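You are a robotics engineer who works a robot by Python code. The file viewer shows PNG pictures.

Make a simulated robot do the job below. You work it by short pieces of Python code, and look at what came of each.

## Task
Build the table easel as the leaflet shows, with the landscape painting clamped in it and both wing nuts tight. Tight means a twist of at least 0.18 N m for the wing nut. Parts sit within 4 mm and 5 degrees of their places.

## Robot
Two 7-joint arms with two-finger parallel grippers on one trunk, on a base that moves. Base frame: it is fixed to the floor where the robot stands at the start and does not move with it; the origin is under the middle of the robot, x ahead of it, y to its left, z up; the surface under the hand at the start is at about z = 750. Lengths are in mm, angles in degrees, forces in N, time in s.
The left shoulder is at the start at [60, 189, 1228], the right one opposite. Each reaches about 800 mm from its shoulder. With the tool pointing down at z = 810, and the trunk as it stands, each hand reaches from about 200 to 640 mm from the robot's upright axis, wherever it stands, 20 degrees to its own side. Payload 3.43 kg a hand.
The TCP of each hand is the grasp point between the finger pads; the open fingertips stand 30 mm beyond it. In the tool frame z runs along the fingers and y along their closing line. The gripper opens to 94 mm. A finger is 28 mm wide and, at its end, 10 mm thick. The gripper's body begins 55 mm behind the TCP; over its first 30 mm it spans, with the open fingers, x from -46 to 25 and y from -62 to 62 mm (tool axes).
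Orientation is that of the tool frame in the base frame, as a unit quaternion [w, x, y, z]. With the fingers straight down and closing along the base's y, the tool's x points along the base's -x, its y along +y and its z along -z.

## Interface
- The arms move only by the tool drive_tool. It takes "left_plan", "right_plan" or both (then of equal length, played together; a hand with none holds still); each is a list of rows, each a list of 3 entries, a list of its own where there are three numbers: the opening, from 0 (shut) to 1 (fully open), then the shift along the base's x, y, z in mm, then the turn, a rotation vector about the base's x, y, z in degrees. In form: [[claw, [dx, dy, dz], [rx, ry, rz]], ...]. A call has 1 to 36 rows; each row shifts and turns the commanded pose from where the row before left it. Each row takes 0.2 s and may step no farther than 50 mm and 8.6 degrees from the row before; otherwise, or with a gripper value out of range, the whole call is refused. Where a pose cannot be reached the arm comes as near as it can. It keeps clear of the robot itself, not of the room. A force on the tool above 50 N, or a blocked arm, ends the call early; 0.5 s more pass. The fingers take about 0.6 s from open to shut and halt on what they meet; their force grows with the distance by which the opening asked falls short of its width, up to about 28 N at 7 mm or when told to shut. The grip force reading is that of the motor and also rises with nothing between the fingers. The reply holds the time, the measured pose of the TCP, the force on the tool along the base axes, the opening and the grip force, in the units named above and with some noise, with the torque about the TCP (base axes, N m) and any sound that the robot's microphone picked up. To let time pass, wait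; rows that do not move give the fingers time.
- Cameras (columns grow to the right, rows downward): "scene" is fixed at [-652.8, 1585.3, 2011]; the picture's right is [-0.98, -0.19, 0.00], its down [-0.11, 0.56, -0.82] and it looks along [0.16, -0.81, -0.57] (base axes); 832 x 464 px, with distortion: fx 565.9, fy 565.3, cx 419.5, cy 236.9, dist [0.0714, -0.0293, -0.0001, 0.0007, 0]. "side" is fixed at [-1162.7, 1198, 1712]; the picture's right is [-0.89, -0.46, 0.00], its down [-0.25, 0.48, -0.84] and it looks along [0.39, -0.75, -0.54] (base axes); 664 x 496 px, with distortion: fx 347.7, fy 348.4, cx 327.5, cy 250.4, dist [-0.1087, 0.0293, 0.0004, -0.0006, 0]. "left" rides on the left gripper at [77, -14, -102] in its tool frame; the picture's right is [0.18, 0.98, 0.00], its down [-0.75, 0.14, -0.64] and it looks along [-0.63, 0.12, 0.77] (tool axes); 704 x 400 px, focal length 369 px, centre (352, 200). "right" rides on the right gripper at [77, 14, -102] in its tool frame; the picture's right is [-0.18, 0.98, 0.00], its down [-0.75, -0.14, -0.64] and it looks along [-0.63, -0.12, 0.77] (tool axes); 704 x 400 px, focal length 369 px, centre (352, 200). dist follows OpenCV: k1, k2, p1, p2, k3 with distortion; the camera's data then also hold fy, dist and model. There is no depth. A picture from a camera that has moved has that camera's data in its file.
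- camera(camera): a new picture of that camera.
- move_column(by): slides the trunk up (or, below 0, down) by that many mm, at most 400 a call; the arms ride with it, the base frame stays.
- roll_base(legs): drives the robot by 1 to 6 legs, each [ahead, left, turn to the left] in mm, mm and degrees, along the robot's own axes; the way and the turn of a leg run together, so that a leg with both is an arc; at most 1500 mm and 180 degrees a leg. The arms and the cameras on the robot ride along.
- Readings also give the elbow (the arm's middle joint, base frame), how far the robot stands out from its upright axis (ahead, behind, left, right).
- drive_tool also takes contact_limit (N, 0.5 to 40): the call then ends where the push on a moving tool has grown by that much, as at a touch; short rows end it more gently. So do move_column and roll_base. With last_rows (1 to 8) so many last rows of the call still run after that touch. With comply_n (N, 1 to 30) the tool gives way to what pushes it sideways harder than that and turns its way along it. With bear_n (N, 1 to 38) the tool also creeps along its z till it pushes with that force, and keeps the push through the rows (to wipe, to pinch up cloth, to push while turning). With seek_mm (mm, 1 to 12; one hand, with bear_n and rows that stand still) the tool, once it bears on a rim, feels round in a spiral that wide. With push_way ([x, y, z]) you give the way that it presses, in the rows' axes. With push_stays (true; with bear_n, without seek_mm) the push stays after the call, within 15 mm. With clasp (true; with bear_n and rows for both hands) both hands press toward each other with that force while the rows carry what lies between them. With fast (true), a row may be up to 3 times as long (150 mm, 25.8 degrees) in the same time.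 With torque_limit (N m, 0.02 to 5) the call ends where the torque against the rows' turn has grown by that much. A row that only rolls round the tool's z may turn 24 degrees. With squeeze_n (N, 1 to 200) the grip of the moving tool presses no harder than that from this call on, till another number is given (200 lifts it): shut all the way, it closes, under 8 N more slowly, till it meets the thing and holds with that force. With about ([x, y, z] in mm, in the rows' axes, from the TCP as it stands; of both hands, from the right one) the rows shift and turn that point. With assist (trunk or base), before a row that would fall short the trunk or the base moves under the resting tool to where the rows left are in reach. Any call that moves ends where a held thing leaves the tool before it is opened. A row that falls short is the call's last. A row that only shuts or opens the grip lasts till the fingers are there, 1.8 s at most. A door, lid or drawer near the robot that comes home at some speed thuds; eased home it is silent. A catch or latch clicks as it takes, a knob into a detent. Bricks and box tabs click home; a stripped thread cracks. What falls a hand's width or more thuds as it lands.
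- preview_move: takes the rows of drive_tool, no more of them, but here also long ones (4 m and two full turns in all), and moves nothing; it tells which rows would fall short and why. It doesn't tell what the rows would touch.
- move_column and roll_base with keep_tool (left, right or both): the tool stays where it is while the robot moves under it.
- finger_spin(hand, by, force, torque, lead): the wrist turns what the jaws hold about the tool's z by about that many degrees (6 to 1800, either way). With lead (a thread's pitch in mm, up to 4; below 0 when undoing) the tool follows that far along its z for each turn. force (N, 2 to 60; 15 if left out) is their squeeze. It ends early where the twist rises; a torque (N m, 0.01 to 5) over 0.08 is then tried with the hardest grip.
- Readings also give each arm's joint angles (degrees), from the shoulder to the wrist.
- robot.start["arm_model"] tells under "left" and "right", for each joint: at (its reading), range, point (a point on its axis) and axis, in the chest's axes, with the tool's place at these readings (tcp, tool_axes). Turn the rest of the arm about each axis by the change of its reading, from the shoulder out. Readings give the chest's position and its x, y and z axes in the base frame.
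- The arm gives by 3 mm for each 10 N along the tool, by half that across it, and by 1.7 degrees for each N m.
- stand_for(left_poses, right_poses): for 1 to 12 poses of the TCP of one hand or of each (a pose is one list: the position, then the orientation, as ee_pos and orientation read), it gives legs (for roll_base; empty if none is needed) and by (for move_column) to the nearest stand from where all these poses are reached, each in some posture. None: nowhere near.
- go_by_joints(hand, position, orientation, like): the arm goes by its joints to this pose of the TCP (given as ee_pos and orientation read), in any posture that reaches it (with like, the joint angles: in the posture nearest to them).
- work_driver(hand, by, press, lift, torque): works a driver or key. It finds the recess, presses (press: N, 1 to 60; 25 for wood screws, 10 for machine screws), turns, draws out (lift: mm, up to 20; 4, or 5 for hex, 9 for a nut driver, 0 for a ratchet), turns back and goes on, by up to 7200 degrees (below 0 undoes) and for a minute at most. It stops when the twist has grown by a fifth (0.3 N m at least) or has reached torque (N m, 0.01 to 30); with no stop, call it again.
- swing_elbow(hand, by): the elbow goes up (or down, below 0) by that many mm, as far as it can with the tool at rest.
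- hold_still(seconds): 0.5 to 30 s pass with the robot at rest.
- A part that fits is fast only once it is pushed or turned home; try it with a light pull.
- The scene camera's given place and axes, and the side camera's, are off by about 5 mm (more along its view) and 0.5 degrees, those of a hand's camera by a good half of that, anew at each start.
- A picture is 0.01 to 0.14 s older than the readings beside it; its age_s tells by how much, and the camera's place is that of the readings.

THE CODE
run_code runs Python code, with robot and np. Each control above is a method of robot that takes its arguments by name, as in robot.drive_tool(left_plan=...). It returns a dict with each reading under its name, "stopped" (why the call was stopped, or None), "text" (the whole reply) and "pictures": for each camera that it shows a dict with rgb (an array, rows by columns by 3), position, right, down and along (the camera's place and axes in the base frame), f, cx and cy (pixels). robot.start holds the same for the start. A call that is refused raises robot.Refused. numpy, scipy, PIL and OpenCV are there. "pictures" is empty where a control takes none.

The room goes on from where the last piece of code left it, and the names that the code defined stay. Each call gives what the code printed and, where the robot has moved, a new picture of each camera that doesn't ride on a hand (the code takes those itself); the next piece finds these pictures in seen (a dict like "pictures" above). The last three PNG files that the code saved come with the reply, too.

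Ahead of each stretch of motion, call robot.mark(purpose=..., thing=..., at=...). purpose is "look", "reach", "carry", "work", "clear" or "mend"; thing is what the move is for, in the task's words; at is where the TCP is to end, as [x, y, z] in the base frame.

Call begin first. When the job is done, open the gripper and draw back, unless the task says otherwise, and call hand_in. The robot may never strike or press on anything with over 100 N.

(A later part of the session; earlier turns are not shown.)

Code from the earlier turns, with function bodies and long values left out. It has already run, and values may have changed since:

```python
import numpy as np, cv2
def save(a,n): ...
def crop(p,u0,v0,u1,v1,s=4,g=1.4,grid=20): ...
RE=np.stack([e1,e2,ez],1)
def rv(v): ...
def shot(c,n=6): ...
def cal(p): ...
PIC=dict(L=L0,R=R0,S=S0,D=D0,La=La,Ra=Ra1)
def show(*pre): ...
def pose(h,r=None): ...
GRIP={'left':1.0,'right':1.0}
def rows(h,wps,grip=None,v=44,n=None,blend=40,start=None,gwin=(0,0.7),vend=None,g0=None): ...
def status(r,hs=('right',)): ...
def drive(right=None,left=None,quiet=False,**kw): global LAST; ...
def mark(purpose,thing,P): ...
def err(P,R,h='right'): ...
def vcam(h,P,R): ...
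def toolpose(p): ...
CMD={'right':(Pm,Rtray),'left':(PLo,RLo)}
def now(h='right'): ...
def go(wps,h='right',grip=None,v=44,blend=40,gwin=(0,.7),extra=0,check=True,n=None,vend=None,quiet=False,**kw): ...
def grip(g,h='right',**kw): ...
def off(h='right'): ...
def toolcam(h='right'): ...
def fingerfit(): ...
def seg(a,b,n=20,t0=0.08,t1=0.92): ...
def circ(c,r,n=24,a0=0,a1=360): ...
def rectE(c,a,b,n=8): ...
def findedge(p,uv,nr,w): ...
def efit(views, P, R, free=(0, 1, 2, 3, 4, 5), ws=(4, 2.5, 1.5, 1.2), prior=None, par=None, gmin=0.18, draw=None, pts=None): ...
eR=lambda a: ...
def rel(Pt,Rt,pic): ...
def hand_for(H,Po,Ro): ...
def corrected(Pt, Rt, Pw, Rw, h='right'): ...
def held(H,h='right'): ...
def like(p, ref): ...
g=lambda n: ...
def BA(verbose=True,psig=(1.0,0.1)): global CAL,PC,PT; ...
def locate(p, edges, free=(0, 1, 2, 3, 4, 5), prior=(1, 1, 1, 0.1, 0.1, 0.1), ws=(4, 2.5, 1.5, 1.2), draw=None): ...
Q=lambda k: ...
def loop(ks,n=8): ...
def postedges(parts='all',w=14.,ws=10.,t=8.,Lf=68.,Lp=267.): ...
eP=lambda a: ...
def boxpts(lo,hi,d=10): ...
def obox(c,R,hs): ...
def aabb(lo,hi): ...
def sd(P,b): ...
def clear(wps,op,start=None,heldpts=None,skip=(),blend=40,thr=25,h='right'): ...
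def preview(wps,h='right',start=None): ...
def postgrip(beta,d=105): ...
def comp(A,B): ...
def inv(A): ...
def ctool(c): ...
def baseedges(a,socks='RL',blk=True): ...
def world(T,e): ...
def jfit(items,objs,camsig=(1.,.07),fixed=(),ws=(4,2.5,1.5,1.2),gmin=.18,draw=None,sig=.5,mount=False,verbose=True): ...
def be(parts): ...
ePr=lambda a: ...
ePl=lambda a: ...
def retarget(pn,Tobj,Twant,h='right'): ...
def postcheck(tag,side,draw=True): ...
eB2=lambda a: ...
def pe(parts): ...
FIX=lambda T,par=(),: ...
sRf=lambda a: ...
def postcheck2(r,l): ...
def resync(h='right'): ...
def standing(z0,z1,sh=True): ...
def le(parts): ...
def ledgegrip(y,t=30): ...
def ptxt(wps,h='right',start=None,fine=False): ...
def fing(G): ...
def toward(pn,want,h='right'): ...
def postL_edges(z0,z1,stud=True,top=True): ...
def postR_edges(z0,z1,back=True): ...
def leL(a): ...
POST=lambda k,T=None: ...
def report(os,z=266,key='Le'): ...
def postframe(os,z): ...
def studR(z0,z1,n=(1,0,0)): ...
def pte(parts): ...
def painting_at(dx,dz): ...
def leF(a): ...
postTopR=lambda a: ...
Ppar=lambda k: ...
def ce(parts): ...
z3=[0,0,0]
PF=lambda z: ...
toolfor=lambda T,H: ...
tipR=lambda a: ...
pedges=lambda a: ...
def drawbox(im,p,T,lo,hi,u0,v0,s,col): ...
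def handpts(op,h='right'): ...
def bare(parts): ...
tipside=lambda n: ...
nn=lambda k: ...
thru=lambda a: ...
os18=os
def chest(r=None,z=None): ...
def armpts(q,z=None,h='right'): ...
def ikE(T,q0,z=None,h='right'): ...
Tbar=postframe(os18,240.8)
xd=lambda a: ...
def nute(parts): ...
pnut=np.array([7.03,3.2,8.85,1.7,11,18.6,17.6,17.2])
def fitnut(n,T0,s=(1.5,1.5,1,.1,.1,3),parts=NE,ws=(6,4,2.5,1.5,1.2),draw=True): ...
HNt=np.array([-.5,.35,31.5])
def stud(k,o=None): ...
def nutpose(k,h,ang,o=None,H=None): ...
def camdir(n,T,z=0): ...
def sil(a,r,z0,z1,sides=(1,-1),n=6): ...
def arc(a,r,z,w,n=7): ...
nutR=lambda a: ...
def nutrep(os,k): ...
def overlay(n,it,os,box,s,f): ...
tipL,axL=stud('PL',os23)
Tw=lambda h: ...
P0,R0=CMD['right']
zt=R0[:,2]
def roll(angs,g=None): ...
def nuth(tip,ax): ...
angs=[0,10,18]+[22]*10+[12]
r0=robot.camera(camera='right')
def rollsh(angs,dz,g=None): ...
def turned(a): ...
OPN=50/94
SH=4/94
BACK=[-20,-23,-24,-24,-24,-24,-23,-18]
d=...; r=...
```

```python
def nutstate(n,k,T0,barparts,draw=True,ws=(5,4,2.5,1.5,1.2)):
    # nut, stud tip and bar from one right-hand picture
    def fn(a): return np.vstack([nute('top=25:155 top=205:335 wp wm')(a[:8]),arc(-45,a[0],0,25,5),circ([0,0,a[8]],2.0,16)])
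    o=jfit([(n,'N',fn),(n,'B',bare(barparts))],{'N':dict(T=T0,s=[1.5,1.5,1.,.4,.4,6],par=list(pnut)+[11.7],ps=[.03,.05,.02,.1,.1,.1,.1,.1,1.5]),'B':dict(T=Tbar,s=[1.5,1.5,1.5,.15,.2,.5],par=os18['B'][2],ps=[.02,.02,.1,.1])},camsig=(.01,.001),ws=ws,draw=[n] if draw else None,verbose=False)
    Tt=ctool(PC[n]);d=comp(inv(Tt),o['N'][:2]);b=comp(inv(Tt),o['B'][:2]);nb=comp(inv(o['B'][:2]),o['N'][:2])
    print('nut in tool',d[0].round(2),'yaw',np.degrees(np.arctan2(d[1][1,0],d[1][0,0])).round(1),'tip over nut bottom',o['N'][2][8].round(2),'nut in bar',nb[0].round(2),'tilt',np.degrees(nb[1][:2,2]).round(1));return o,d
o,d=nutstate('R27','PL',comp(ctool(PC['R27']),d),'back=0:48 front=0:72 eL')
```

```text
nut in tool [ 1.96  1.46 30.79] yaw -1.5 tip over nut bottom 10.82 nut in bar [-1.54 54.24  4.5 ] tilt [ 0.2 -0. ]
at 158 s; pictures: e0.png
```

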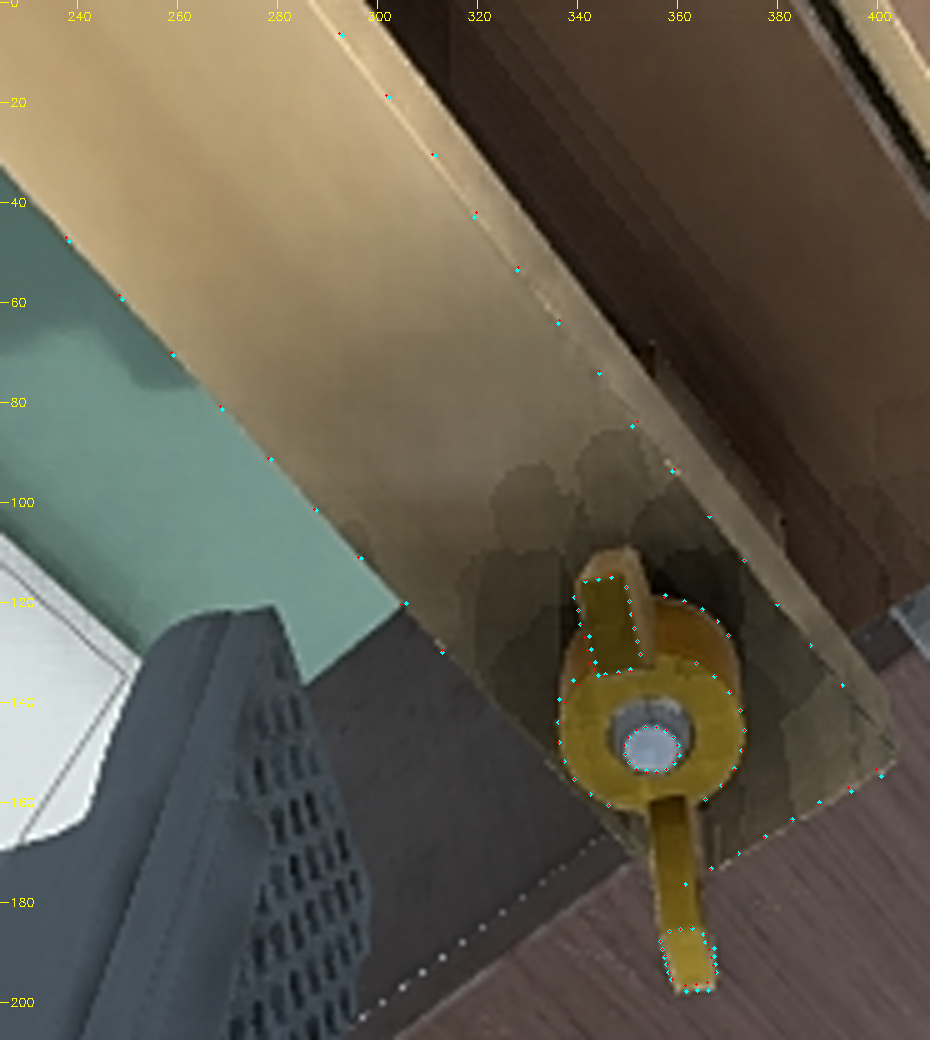

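```python
FWD=[14,23,24,24,24,24,24,23]
def stroke(shift=None,lead=.5,fwd=FWD,tl=.1):
    pre=[]
    if shift is not None:
        dl=CMD['right'][1]@np.array(shift,float);pre=[[24/94,(RE@dl).round(3).tolist(),z3]];CMD['right']=(CMD['right'][0]+dl,CMD['right'][1])
    r=drive(right=pre+[[SH,z3,z3]]+rollsh(fwd,lead,SH),torque_limit=tl)
    return r
def back():
    r=drive(right=[[OPN,z3,z3]]+rollsh(BACK,0,OPN),quiet=True);return r
def look(n,k,parts,prot):
    PIC[n]=shot('right',6)
    return nutstate(n,k,comp(ctool(cal(PIC[n])),(np.array([.3,.5,32]),np.diag([1.,-1,-1]))),parts)
mark('work','wing nut',CMD['right'][0]+2*CMD['right'][1][:,2])
r=stroke([.9,.85,0])
if r['stopped'] is None:
    back();o,d=look('R28','PL','back=0:48 front=0:72 eL',11.3)
    save(crop(PIC['R28'],260,70,450,225,6,1.7),'c.png')
```

```text
t 160.7 stopped: None
right P [ 532.7  297.6 1094.7] z [-0.18  -0.008 -0.984] x [ 0.45   0.889 -0.09 ] F [ 1.2 -0.2  3.4] T [-0.05  0.02  0.03] open 13.0 25.6 q [-18.0, 43.2, 25.8, 72.7, 10.3, 46.1, 157.3]
chest z 1349.5 right joints allow a turn about the tool's z of: [10.0, -330.0]
nut in tool [ 0.31 -0.2  31.15] yaw -2.5 tip over nut bottom 11.34 nut in bar [-1.77 53.68  4.75] tilt [0.1 0.3]
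at 163 s; pictures: scene, side, e0.png, c.png
```

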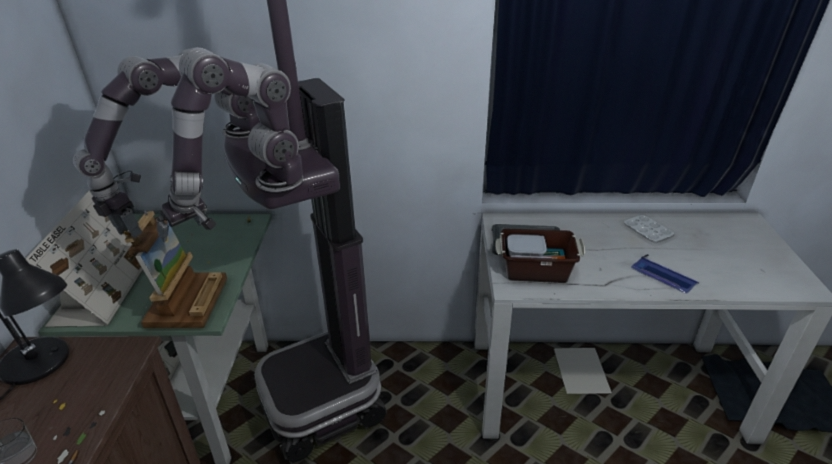

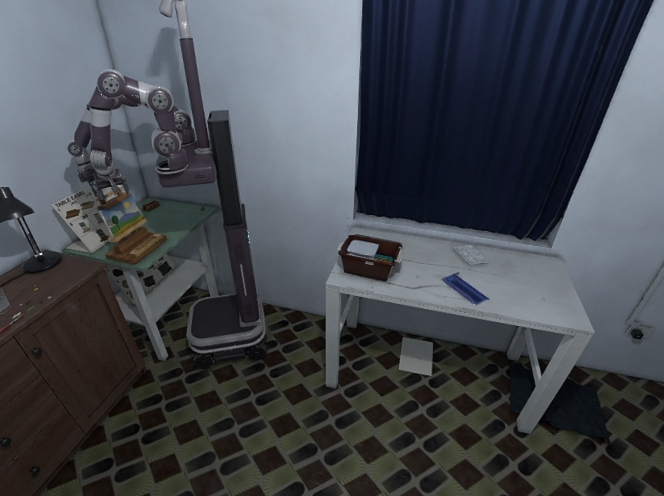

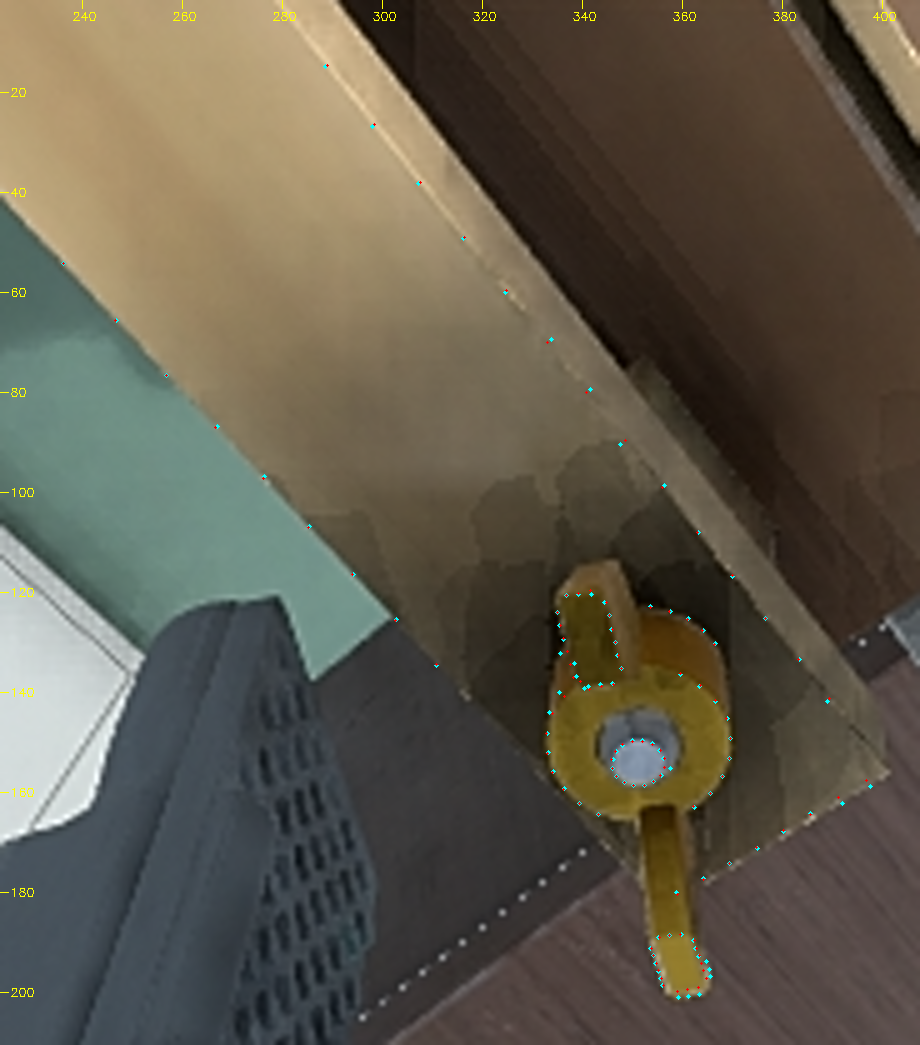

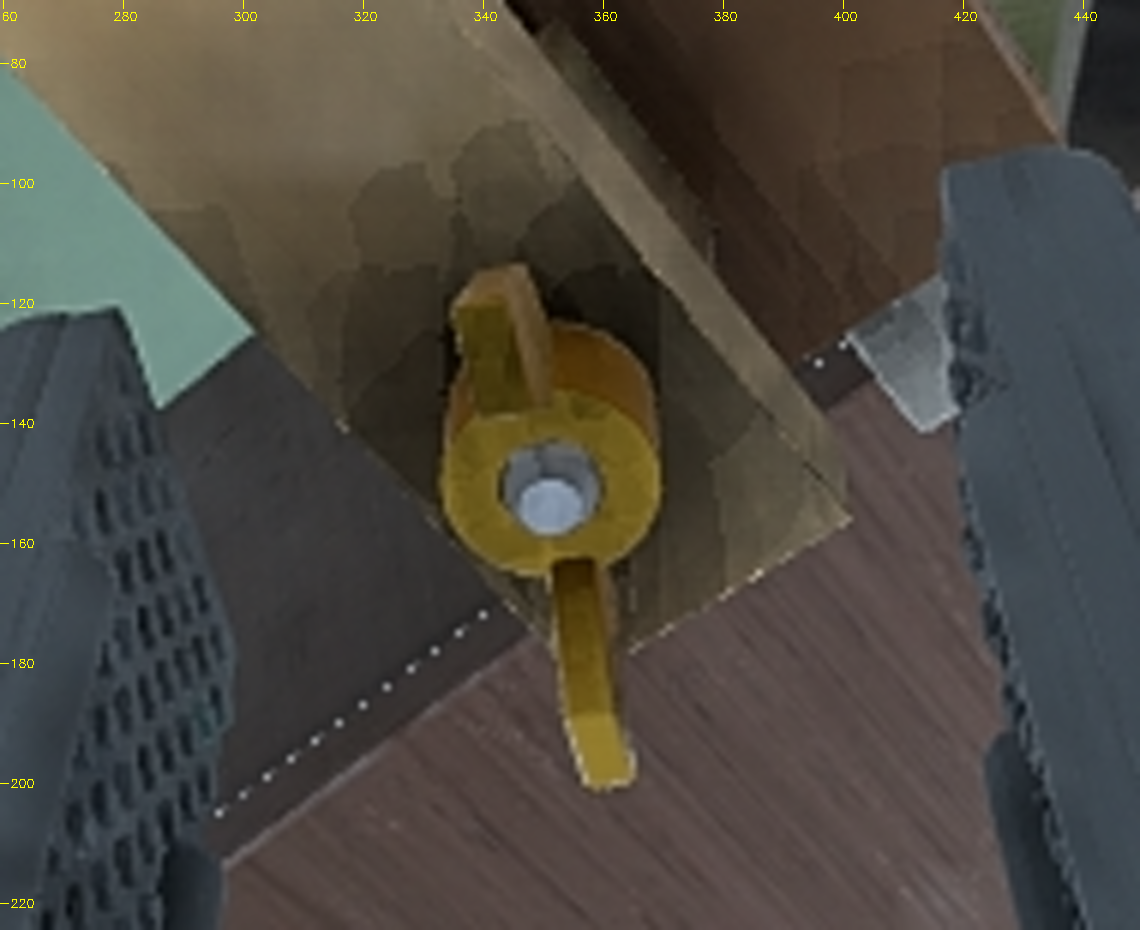

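```python
for n in('R29','R30'):
    r=stroke(None,lead=.35)
    if r['stopped'] is not None: break
    back();o,d=look(n,'PL','back=0:48 front=0:72 eL',11.3)
    if o['N'][2][8]>12.3: break
PIC['L30']=shot('left',10)
save(crop(PIC['L30'],350,150,450,230,10,1.7,10),'b.png')
save(crop(shot('right',4),260,70,450,225,6,1.7),'c.png')
```

```text
t 165.7 stopped: None
right P [ 531.1  298.5 1094.2] z [-0.18  -0.012 -0.984] x [ 0.452  0.887 -0.094] F [-0.8 -0.6  0. ] T [0.02 0.02 0.01] open 12.8 22.8 q [-18.2, 43.7, 24.9, 73.3, 10.0, 46.0, 157.7]
chest z 1349.5 right joints allow a turn about the tool's z of: [10.0, -330.0]
nut in tool [ 0.76  0.29 31.05] yaw -4.4 tip over nut bottom 11.82 nut in bar [-1.8  53.58  4.33] tilt [0.  0.1]
t 170.7 stopped: None
right P [ 531.9  298.2 1095.4] z [-0.181 -0.01  -0.983] x [ 0.454  0.886 -0.093] F [-0.1 -0.1  0.3] T [ 0.04  0.02 -0.02] open 12.7 24.1 q [-18.1, 43.8, 24.4, 73.8, 10.1, 45.8, 157.6]
chest z 1349.4 right joints allow a turn about the tool's z of: [10.0, -330.0]
nut in tool [ 0.25  1.07 31.68] yaw -6.6 tip over nut bottom 12.33 nut in bar [-1.44 54.22  2.48] tilt [0.1 0.2]
at 173 s; pictures: scene, side, e0.png, b.png, c.png
```

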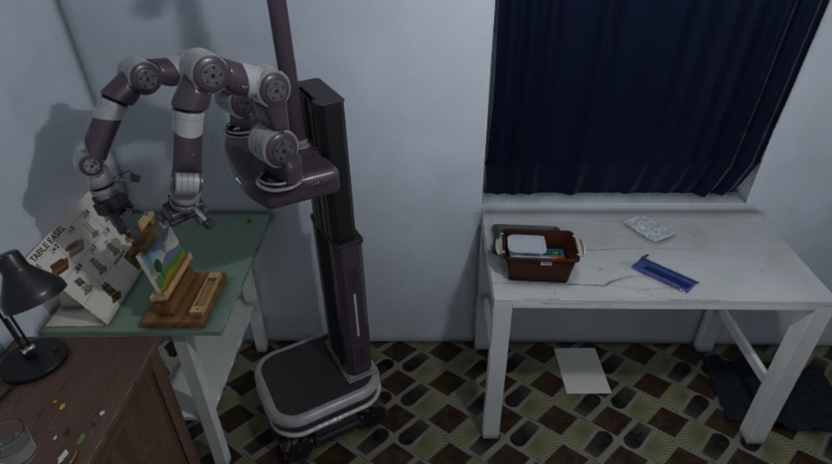

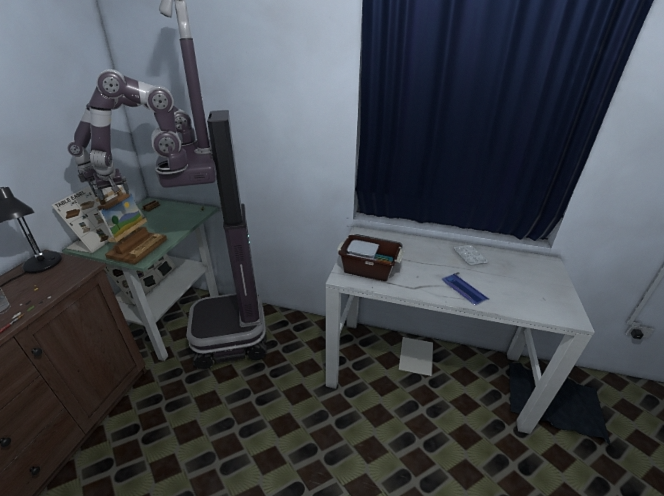

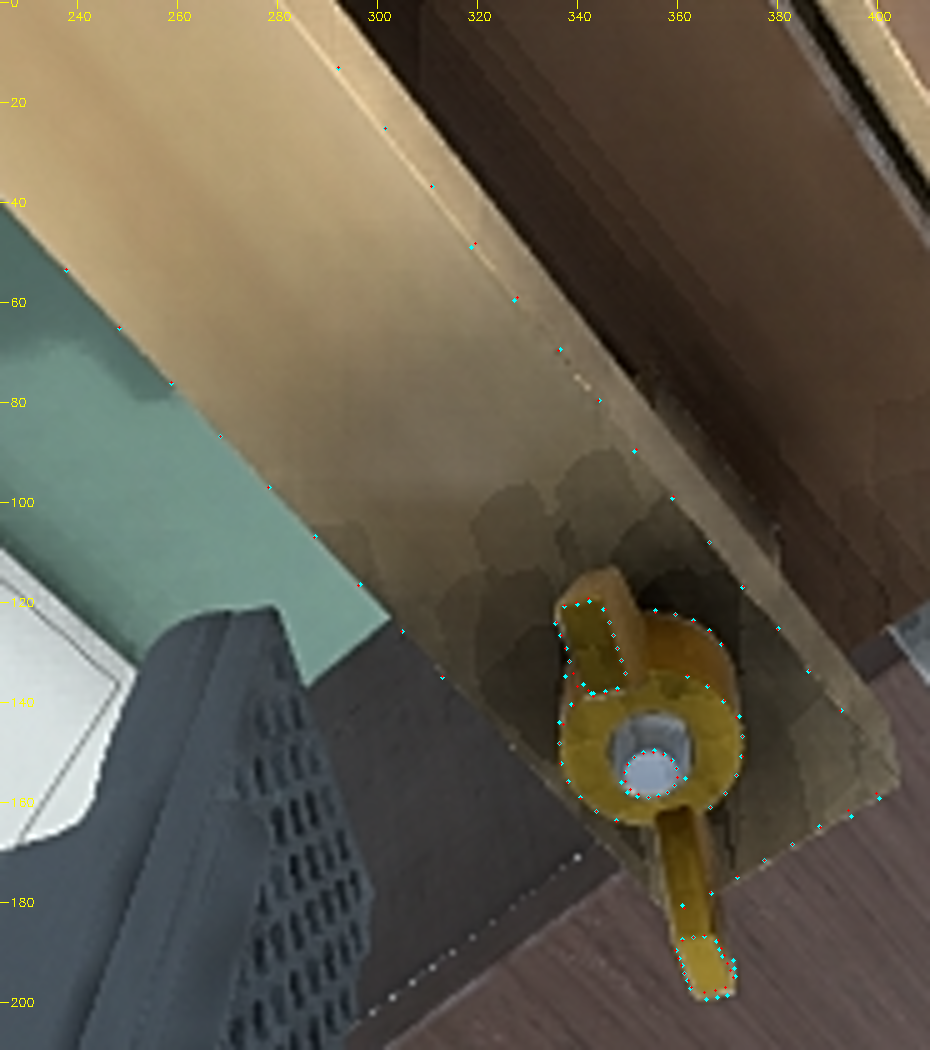

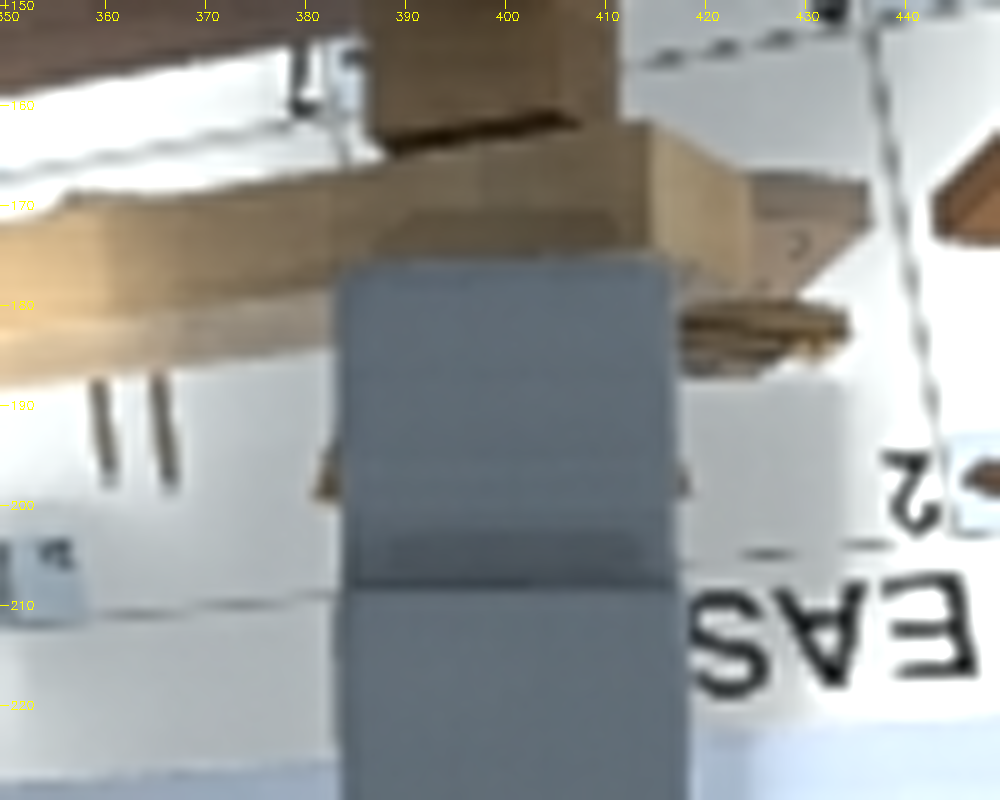

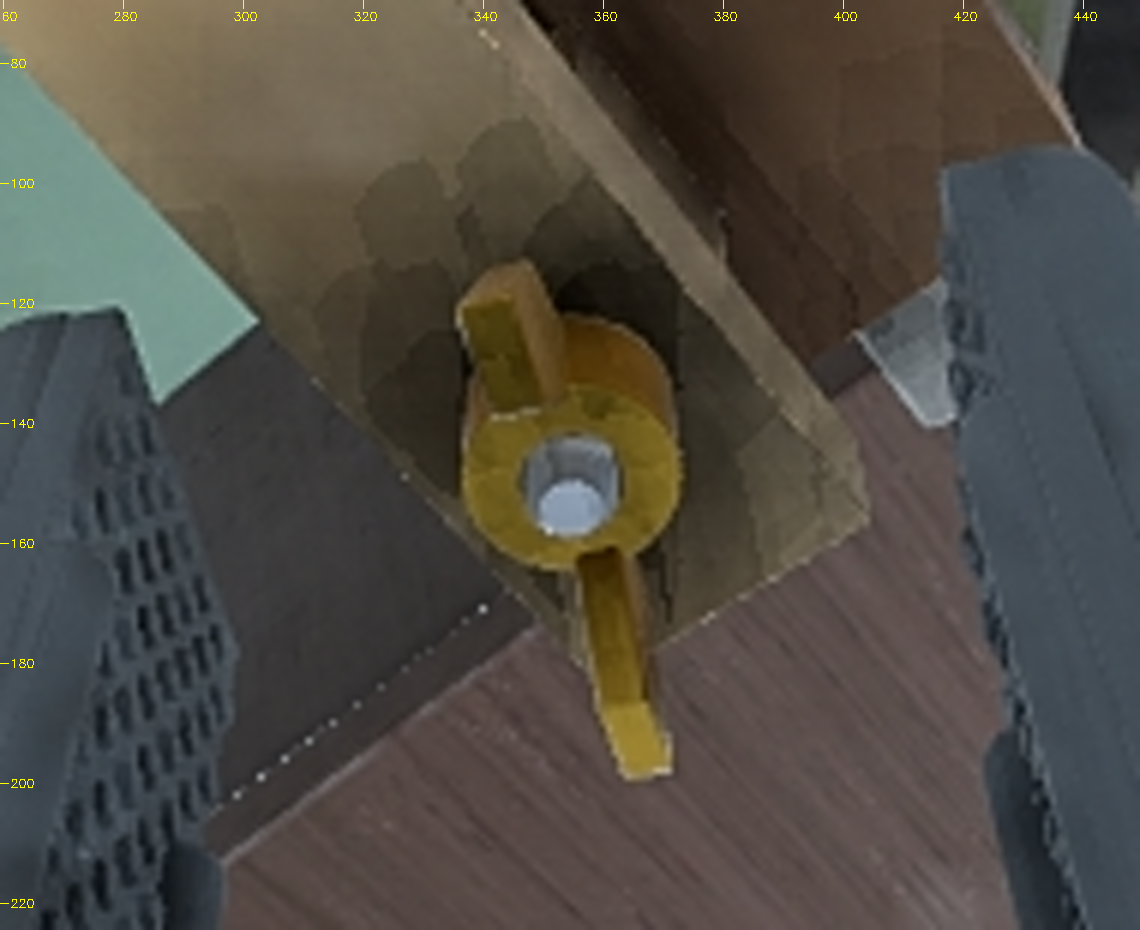

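```python
SH=0.
def tz(r): return round(float(np.array(r['right_torque'])@(RE@pose('right',r)[1][:,2])),3)
r=stroke(None,lead=.4,fwd=[12]*15)
print(tz(r),r['text'].split('\n')[-1])
if r['stopped'] is None:
    back();o,d=look('R31','PL','back=0:48 front=0:72 eL',11.3)
save(crop(shot('right',4),260,70,450,225,6,1.7),'c.png')
```

```text
t 177.3 stopped: None
right P [ 531.6  298.5 1095. ] z [-0.184 -0.01  -0.983] x [ 0.449  0.889 -0.093] F [-1.   0.9 -0.7] T [ 0.02 -0.    0.  ] open 12.2 28.2 q [-18.1, 44.2, 23.8, 74.1, 10.2, 45.8, 157.4]
chest z 1349.5 right joints allow a turn about the tool's z of: [10.0, -330.0]
-0.004 chest axes: [[0.7615, 0.6481, -0.0017], [-0.6481, 0.7615, -0.0006], [0.0009, 0.0015, 1.0]]
nut in tool [ 0.55  0.63 32.  ] yaw -3.4 tip over nut bottom 12.87 nut in bar [-1.23 54.68  1.48] tilt [-0.   0.2]
at 180 s; pictures: scene, side, e0.png, c.png
```

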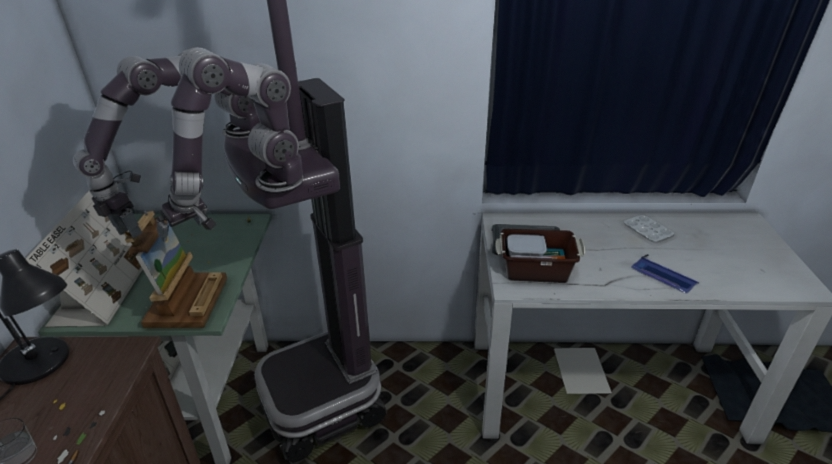

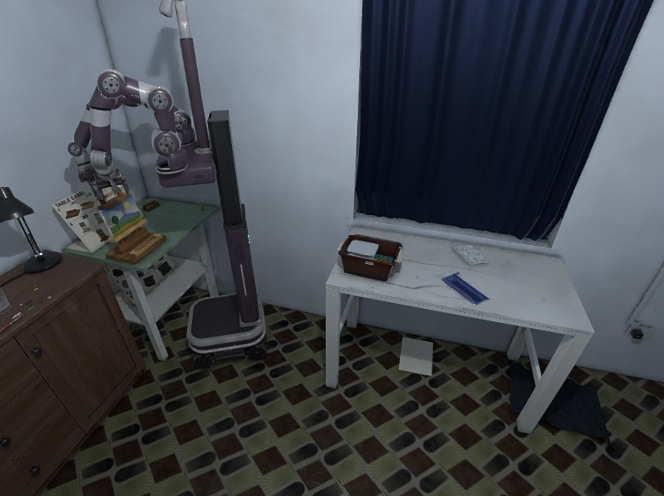

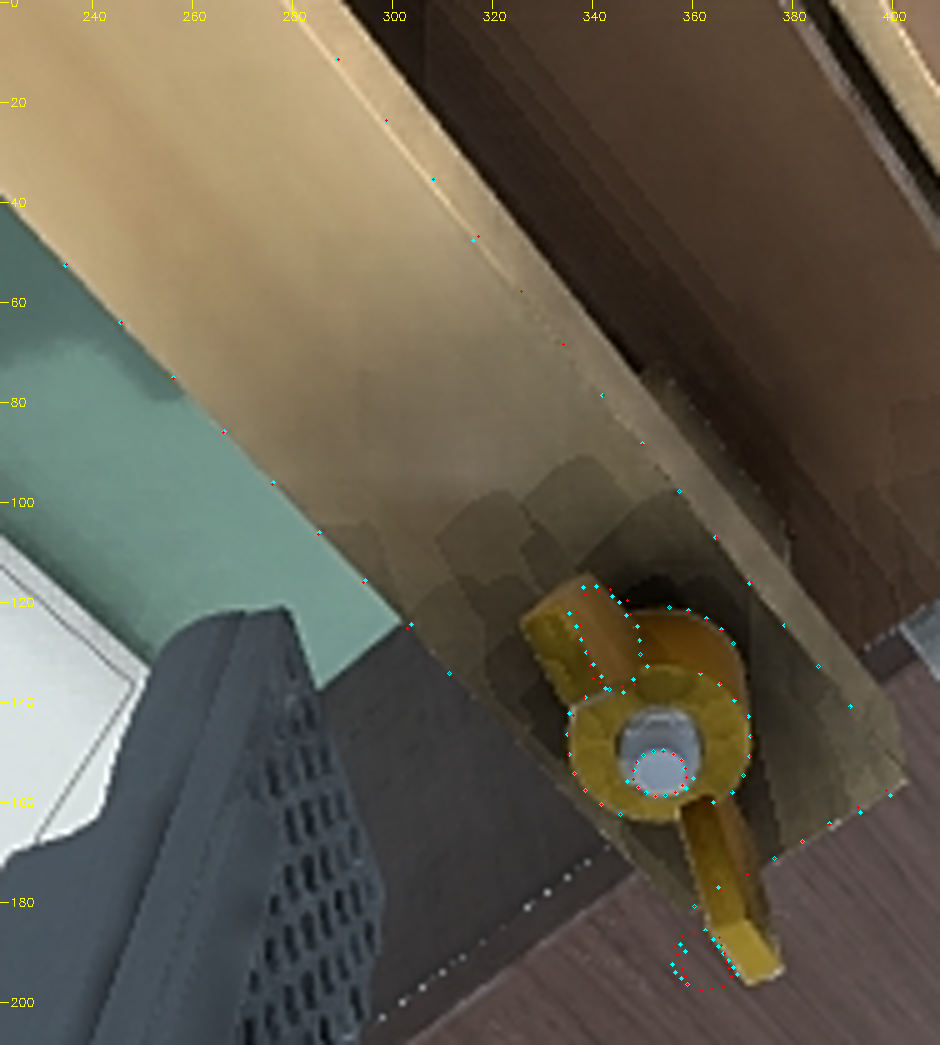

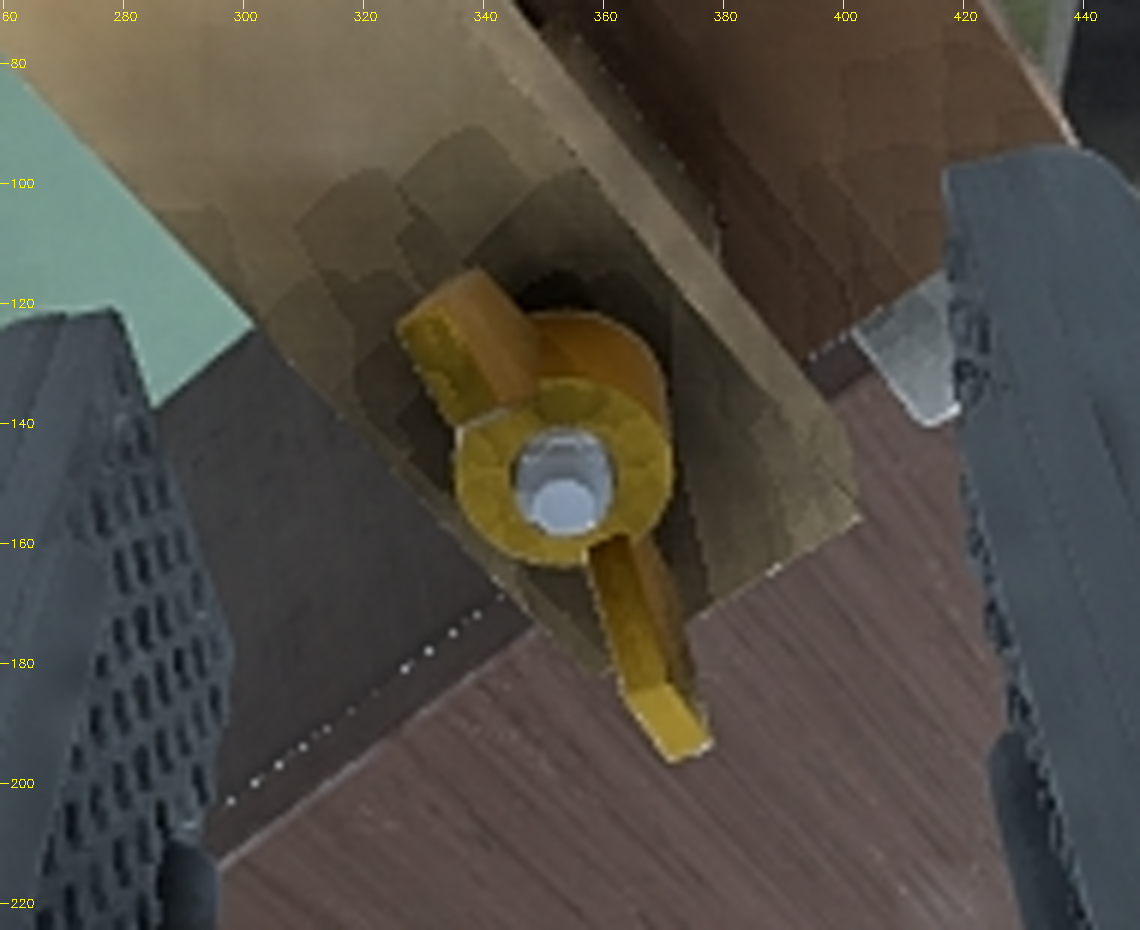

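```python
r=stroke(None,lead=.3,fwd=[6]*30,tl=.12)
print(tz(r))
PIC['R32']=shot('right',6);PIC['L32']=shot('left',10)
save(crop(PIC['L32'],350,150,450,230,10,1.7,10),'b.png');save(crop(PIC['R32'],260,70,450,225,6,1.7),'c.png')
```

```text
t 186.6 stopped: None
right P [ 531.8  298.3 1094.8] z [-0.181 -0.007 -0.983] x [ 0.447  0.89  -0.088] F [-0.  -0.1 -0.4] T [0.   0.02 0.  ] open 12.2 28.1 q [-18.0, 44.3, 23.5, 74.3, 10.4, 45.6, 157.0]
chest z 1349.5 right joints allow a turn about the tool's z of: [10.0, -330.0]
-0.001
at 187 s; pictures: scene, side, b.png, c.png
```

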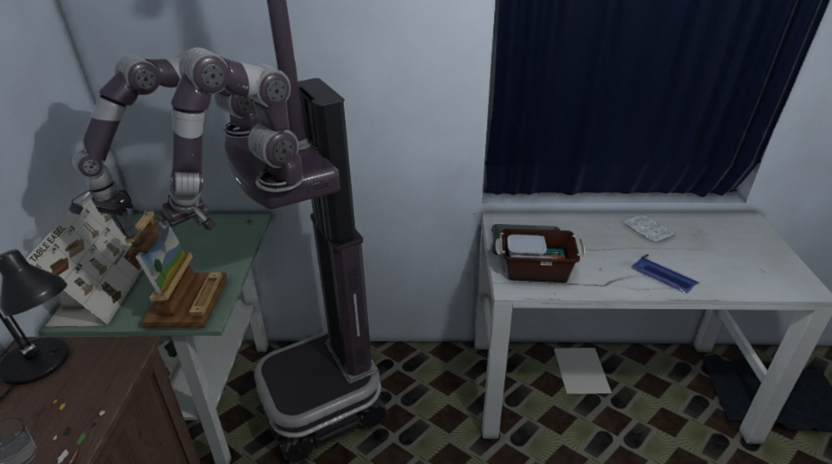

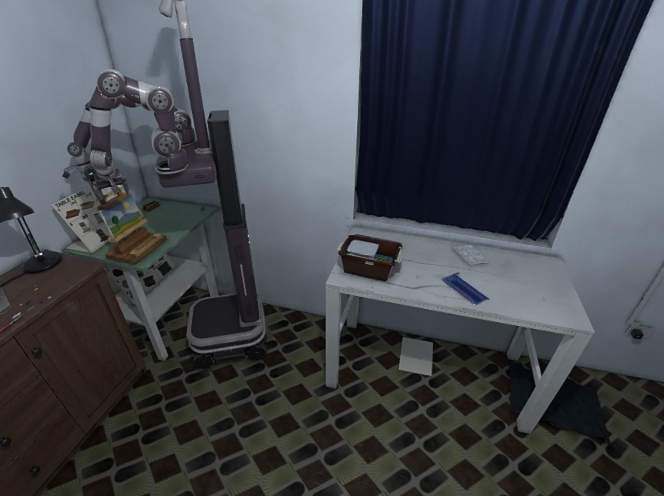

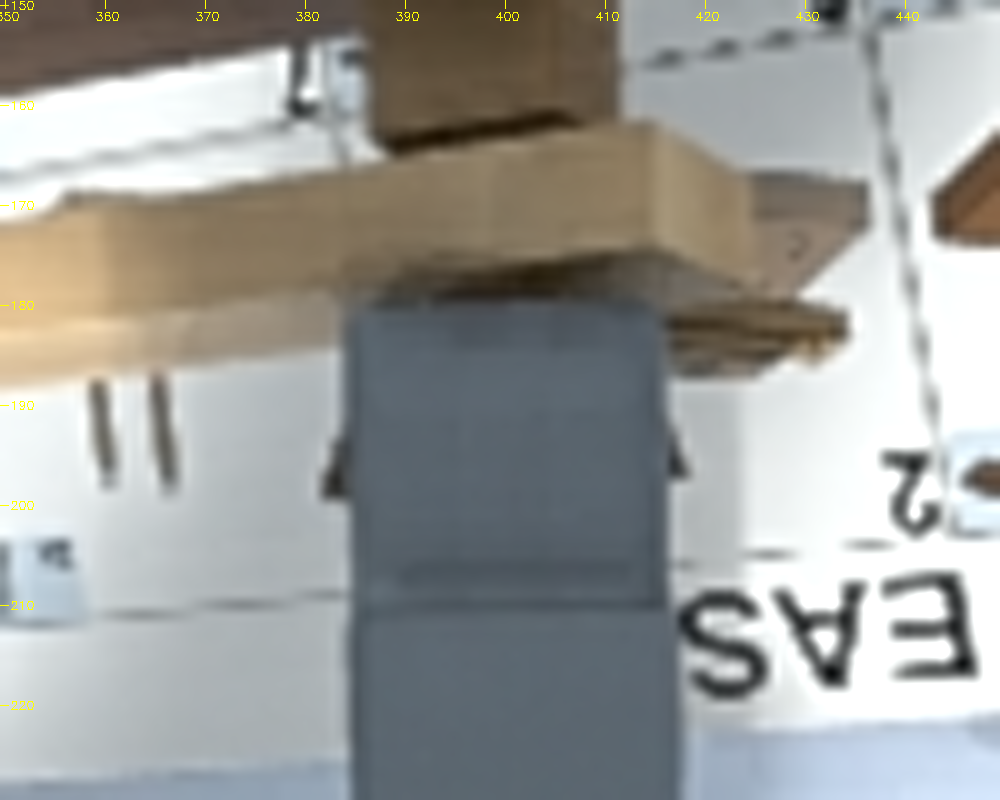

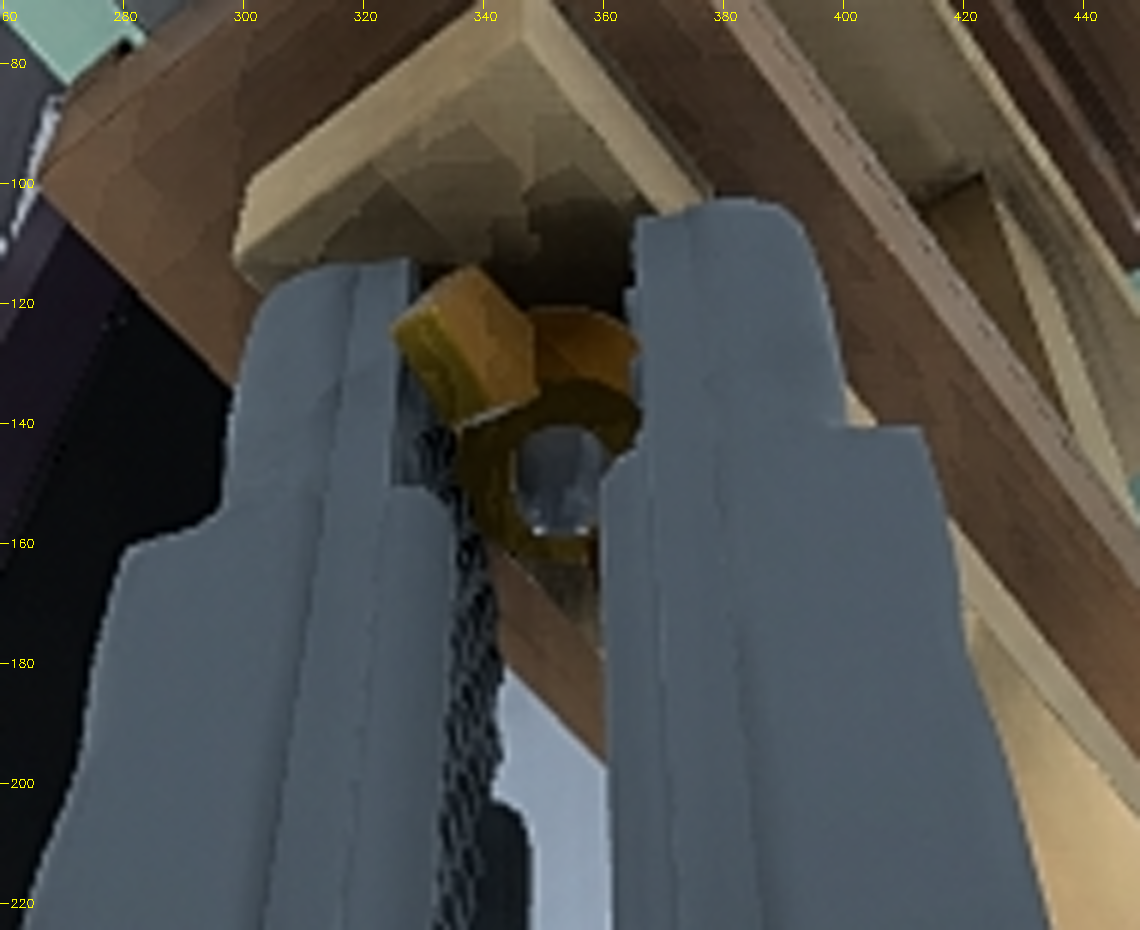

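```python
def look(n,k,parts,yaw=0,prot=13):
    PIC[n]=shot('right',6)
    T0=comp(ctool(cal(PIC[n])),(np.array([.3,.5,32]),rv([0,0,yaw])@np.diag([1.,-1,-1])))
    def fn(a): return np.vstack([nute('top=25:155 top=205:335 wp wm')(a[:8]),arc(-45+yaw,a[0],0,25,5),circ([0,0,a[8]],2.0,16)])
    o=jfit([(n,'N',fn),(n,'B',bare(parts))],{'N':dict(T=T0,s=[1.5,1.5,1.,.4,.4,8],par=list(pnut)+[prot],ps=[.03,.05,.02,.1,.1,.1,.1,.1,1.5]),'B':dict(T=Tbar,s=[1.5,1.5,1.5,.15,.2,.5],par=os18['B'][2],ps=[.02,.02,.1,.1])},camsig=(.01,.001),ws=(5,4,2.5,1.5,1.2),draw=[n],verbose=False)
    Tt=ctool(PC[n]);d=comp(inv(Tt),o['N'][:2]);nb=comp(inv(o['B'][:2]),o['N'][:2])
    print('nut in tool',d[0].round(2),'yaw',np.degrees(np.arctan2(d[1][1,0],d[1][0,0])).round(1),'tip over nut bottom',o['N'][2][8].round(2),'nut in bar',nb[0].round(2));return o,d
r=drive(right=[[OPN,z3,z3]]+rollsh([-22,-24,-24,-24,-24,-24,-24,-22],0,OPN),quiet=True);turned(-8)
o,d=look('R33','PL','back=0:48 front=0:72 eL',-12,13.3)
r=stroke(None,lead=.3,fwd=[9]*21,tl=.12)
print(tz(r))
PIC['R34']=shot('right',6);PIC['L34']=shot('left',10)
save(crop(PIC['L34'],350,150,450,230,10,1.7,10),'b.png');save(crop(PIC['R34'],260,70,450,225,6,1.7),'c.png')
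```

```text
nut in tool [ 1.04  0.06 31.99] yaw -10.1 tip over nut bottom 13.29 nut in bar [-1.49 53.92  1.95]
t 194.2 stopped: None
right P [ 531.8  298.3 1094.7] z [-0.182 -0.007 -0.983] x [ 0.465  0.881 -0.092] F [ 1.1 -0.  -0.2] T [-0.07 -0.04  0.02] open 12.3 27.2 q [-18.1, 44.4, 23.3, 74.6, 10.4, 45.4, 158.3]
chest z 1349.5 right joints allow a turn about the tool's z of: [10.0, -330.0]
-0.007
at 194 s; pictures: scene, side, e0.png, b.png, c.png
```

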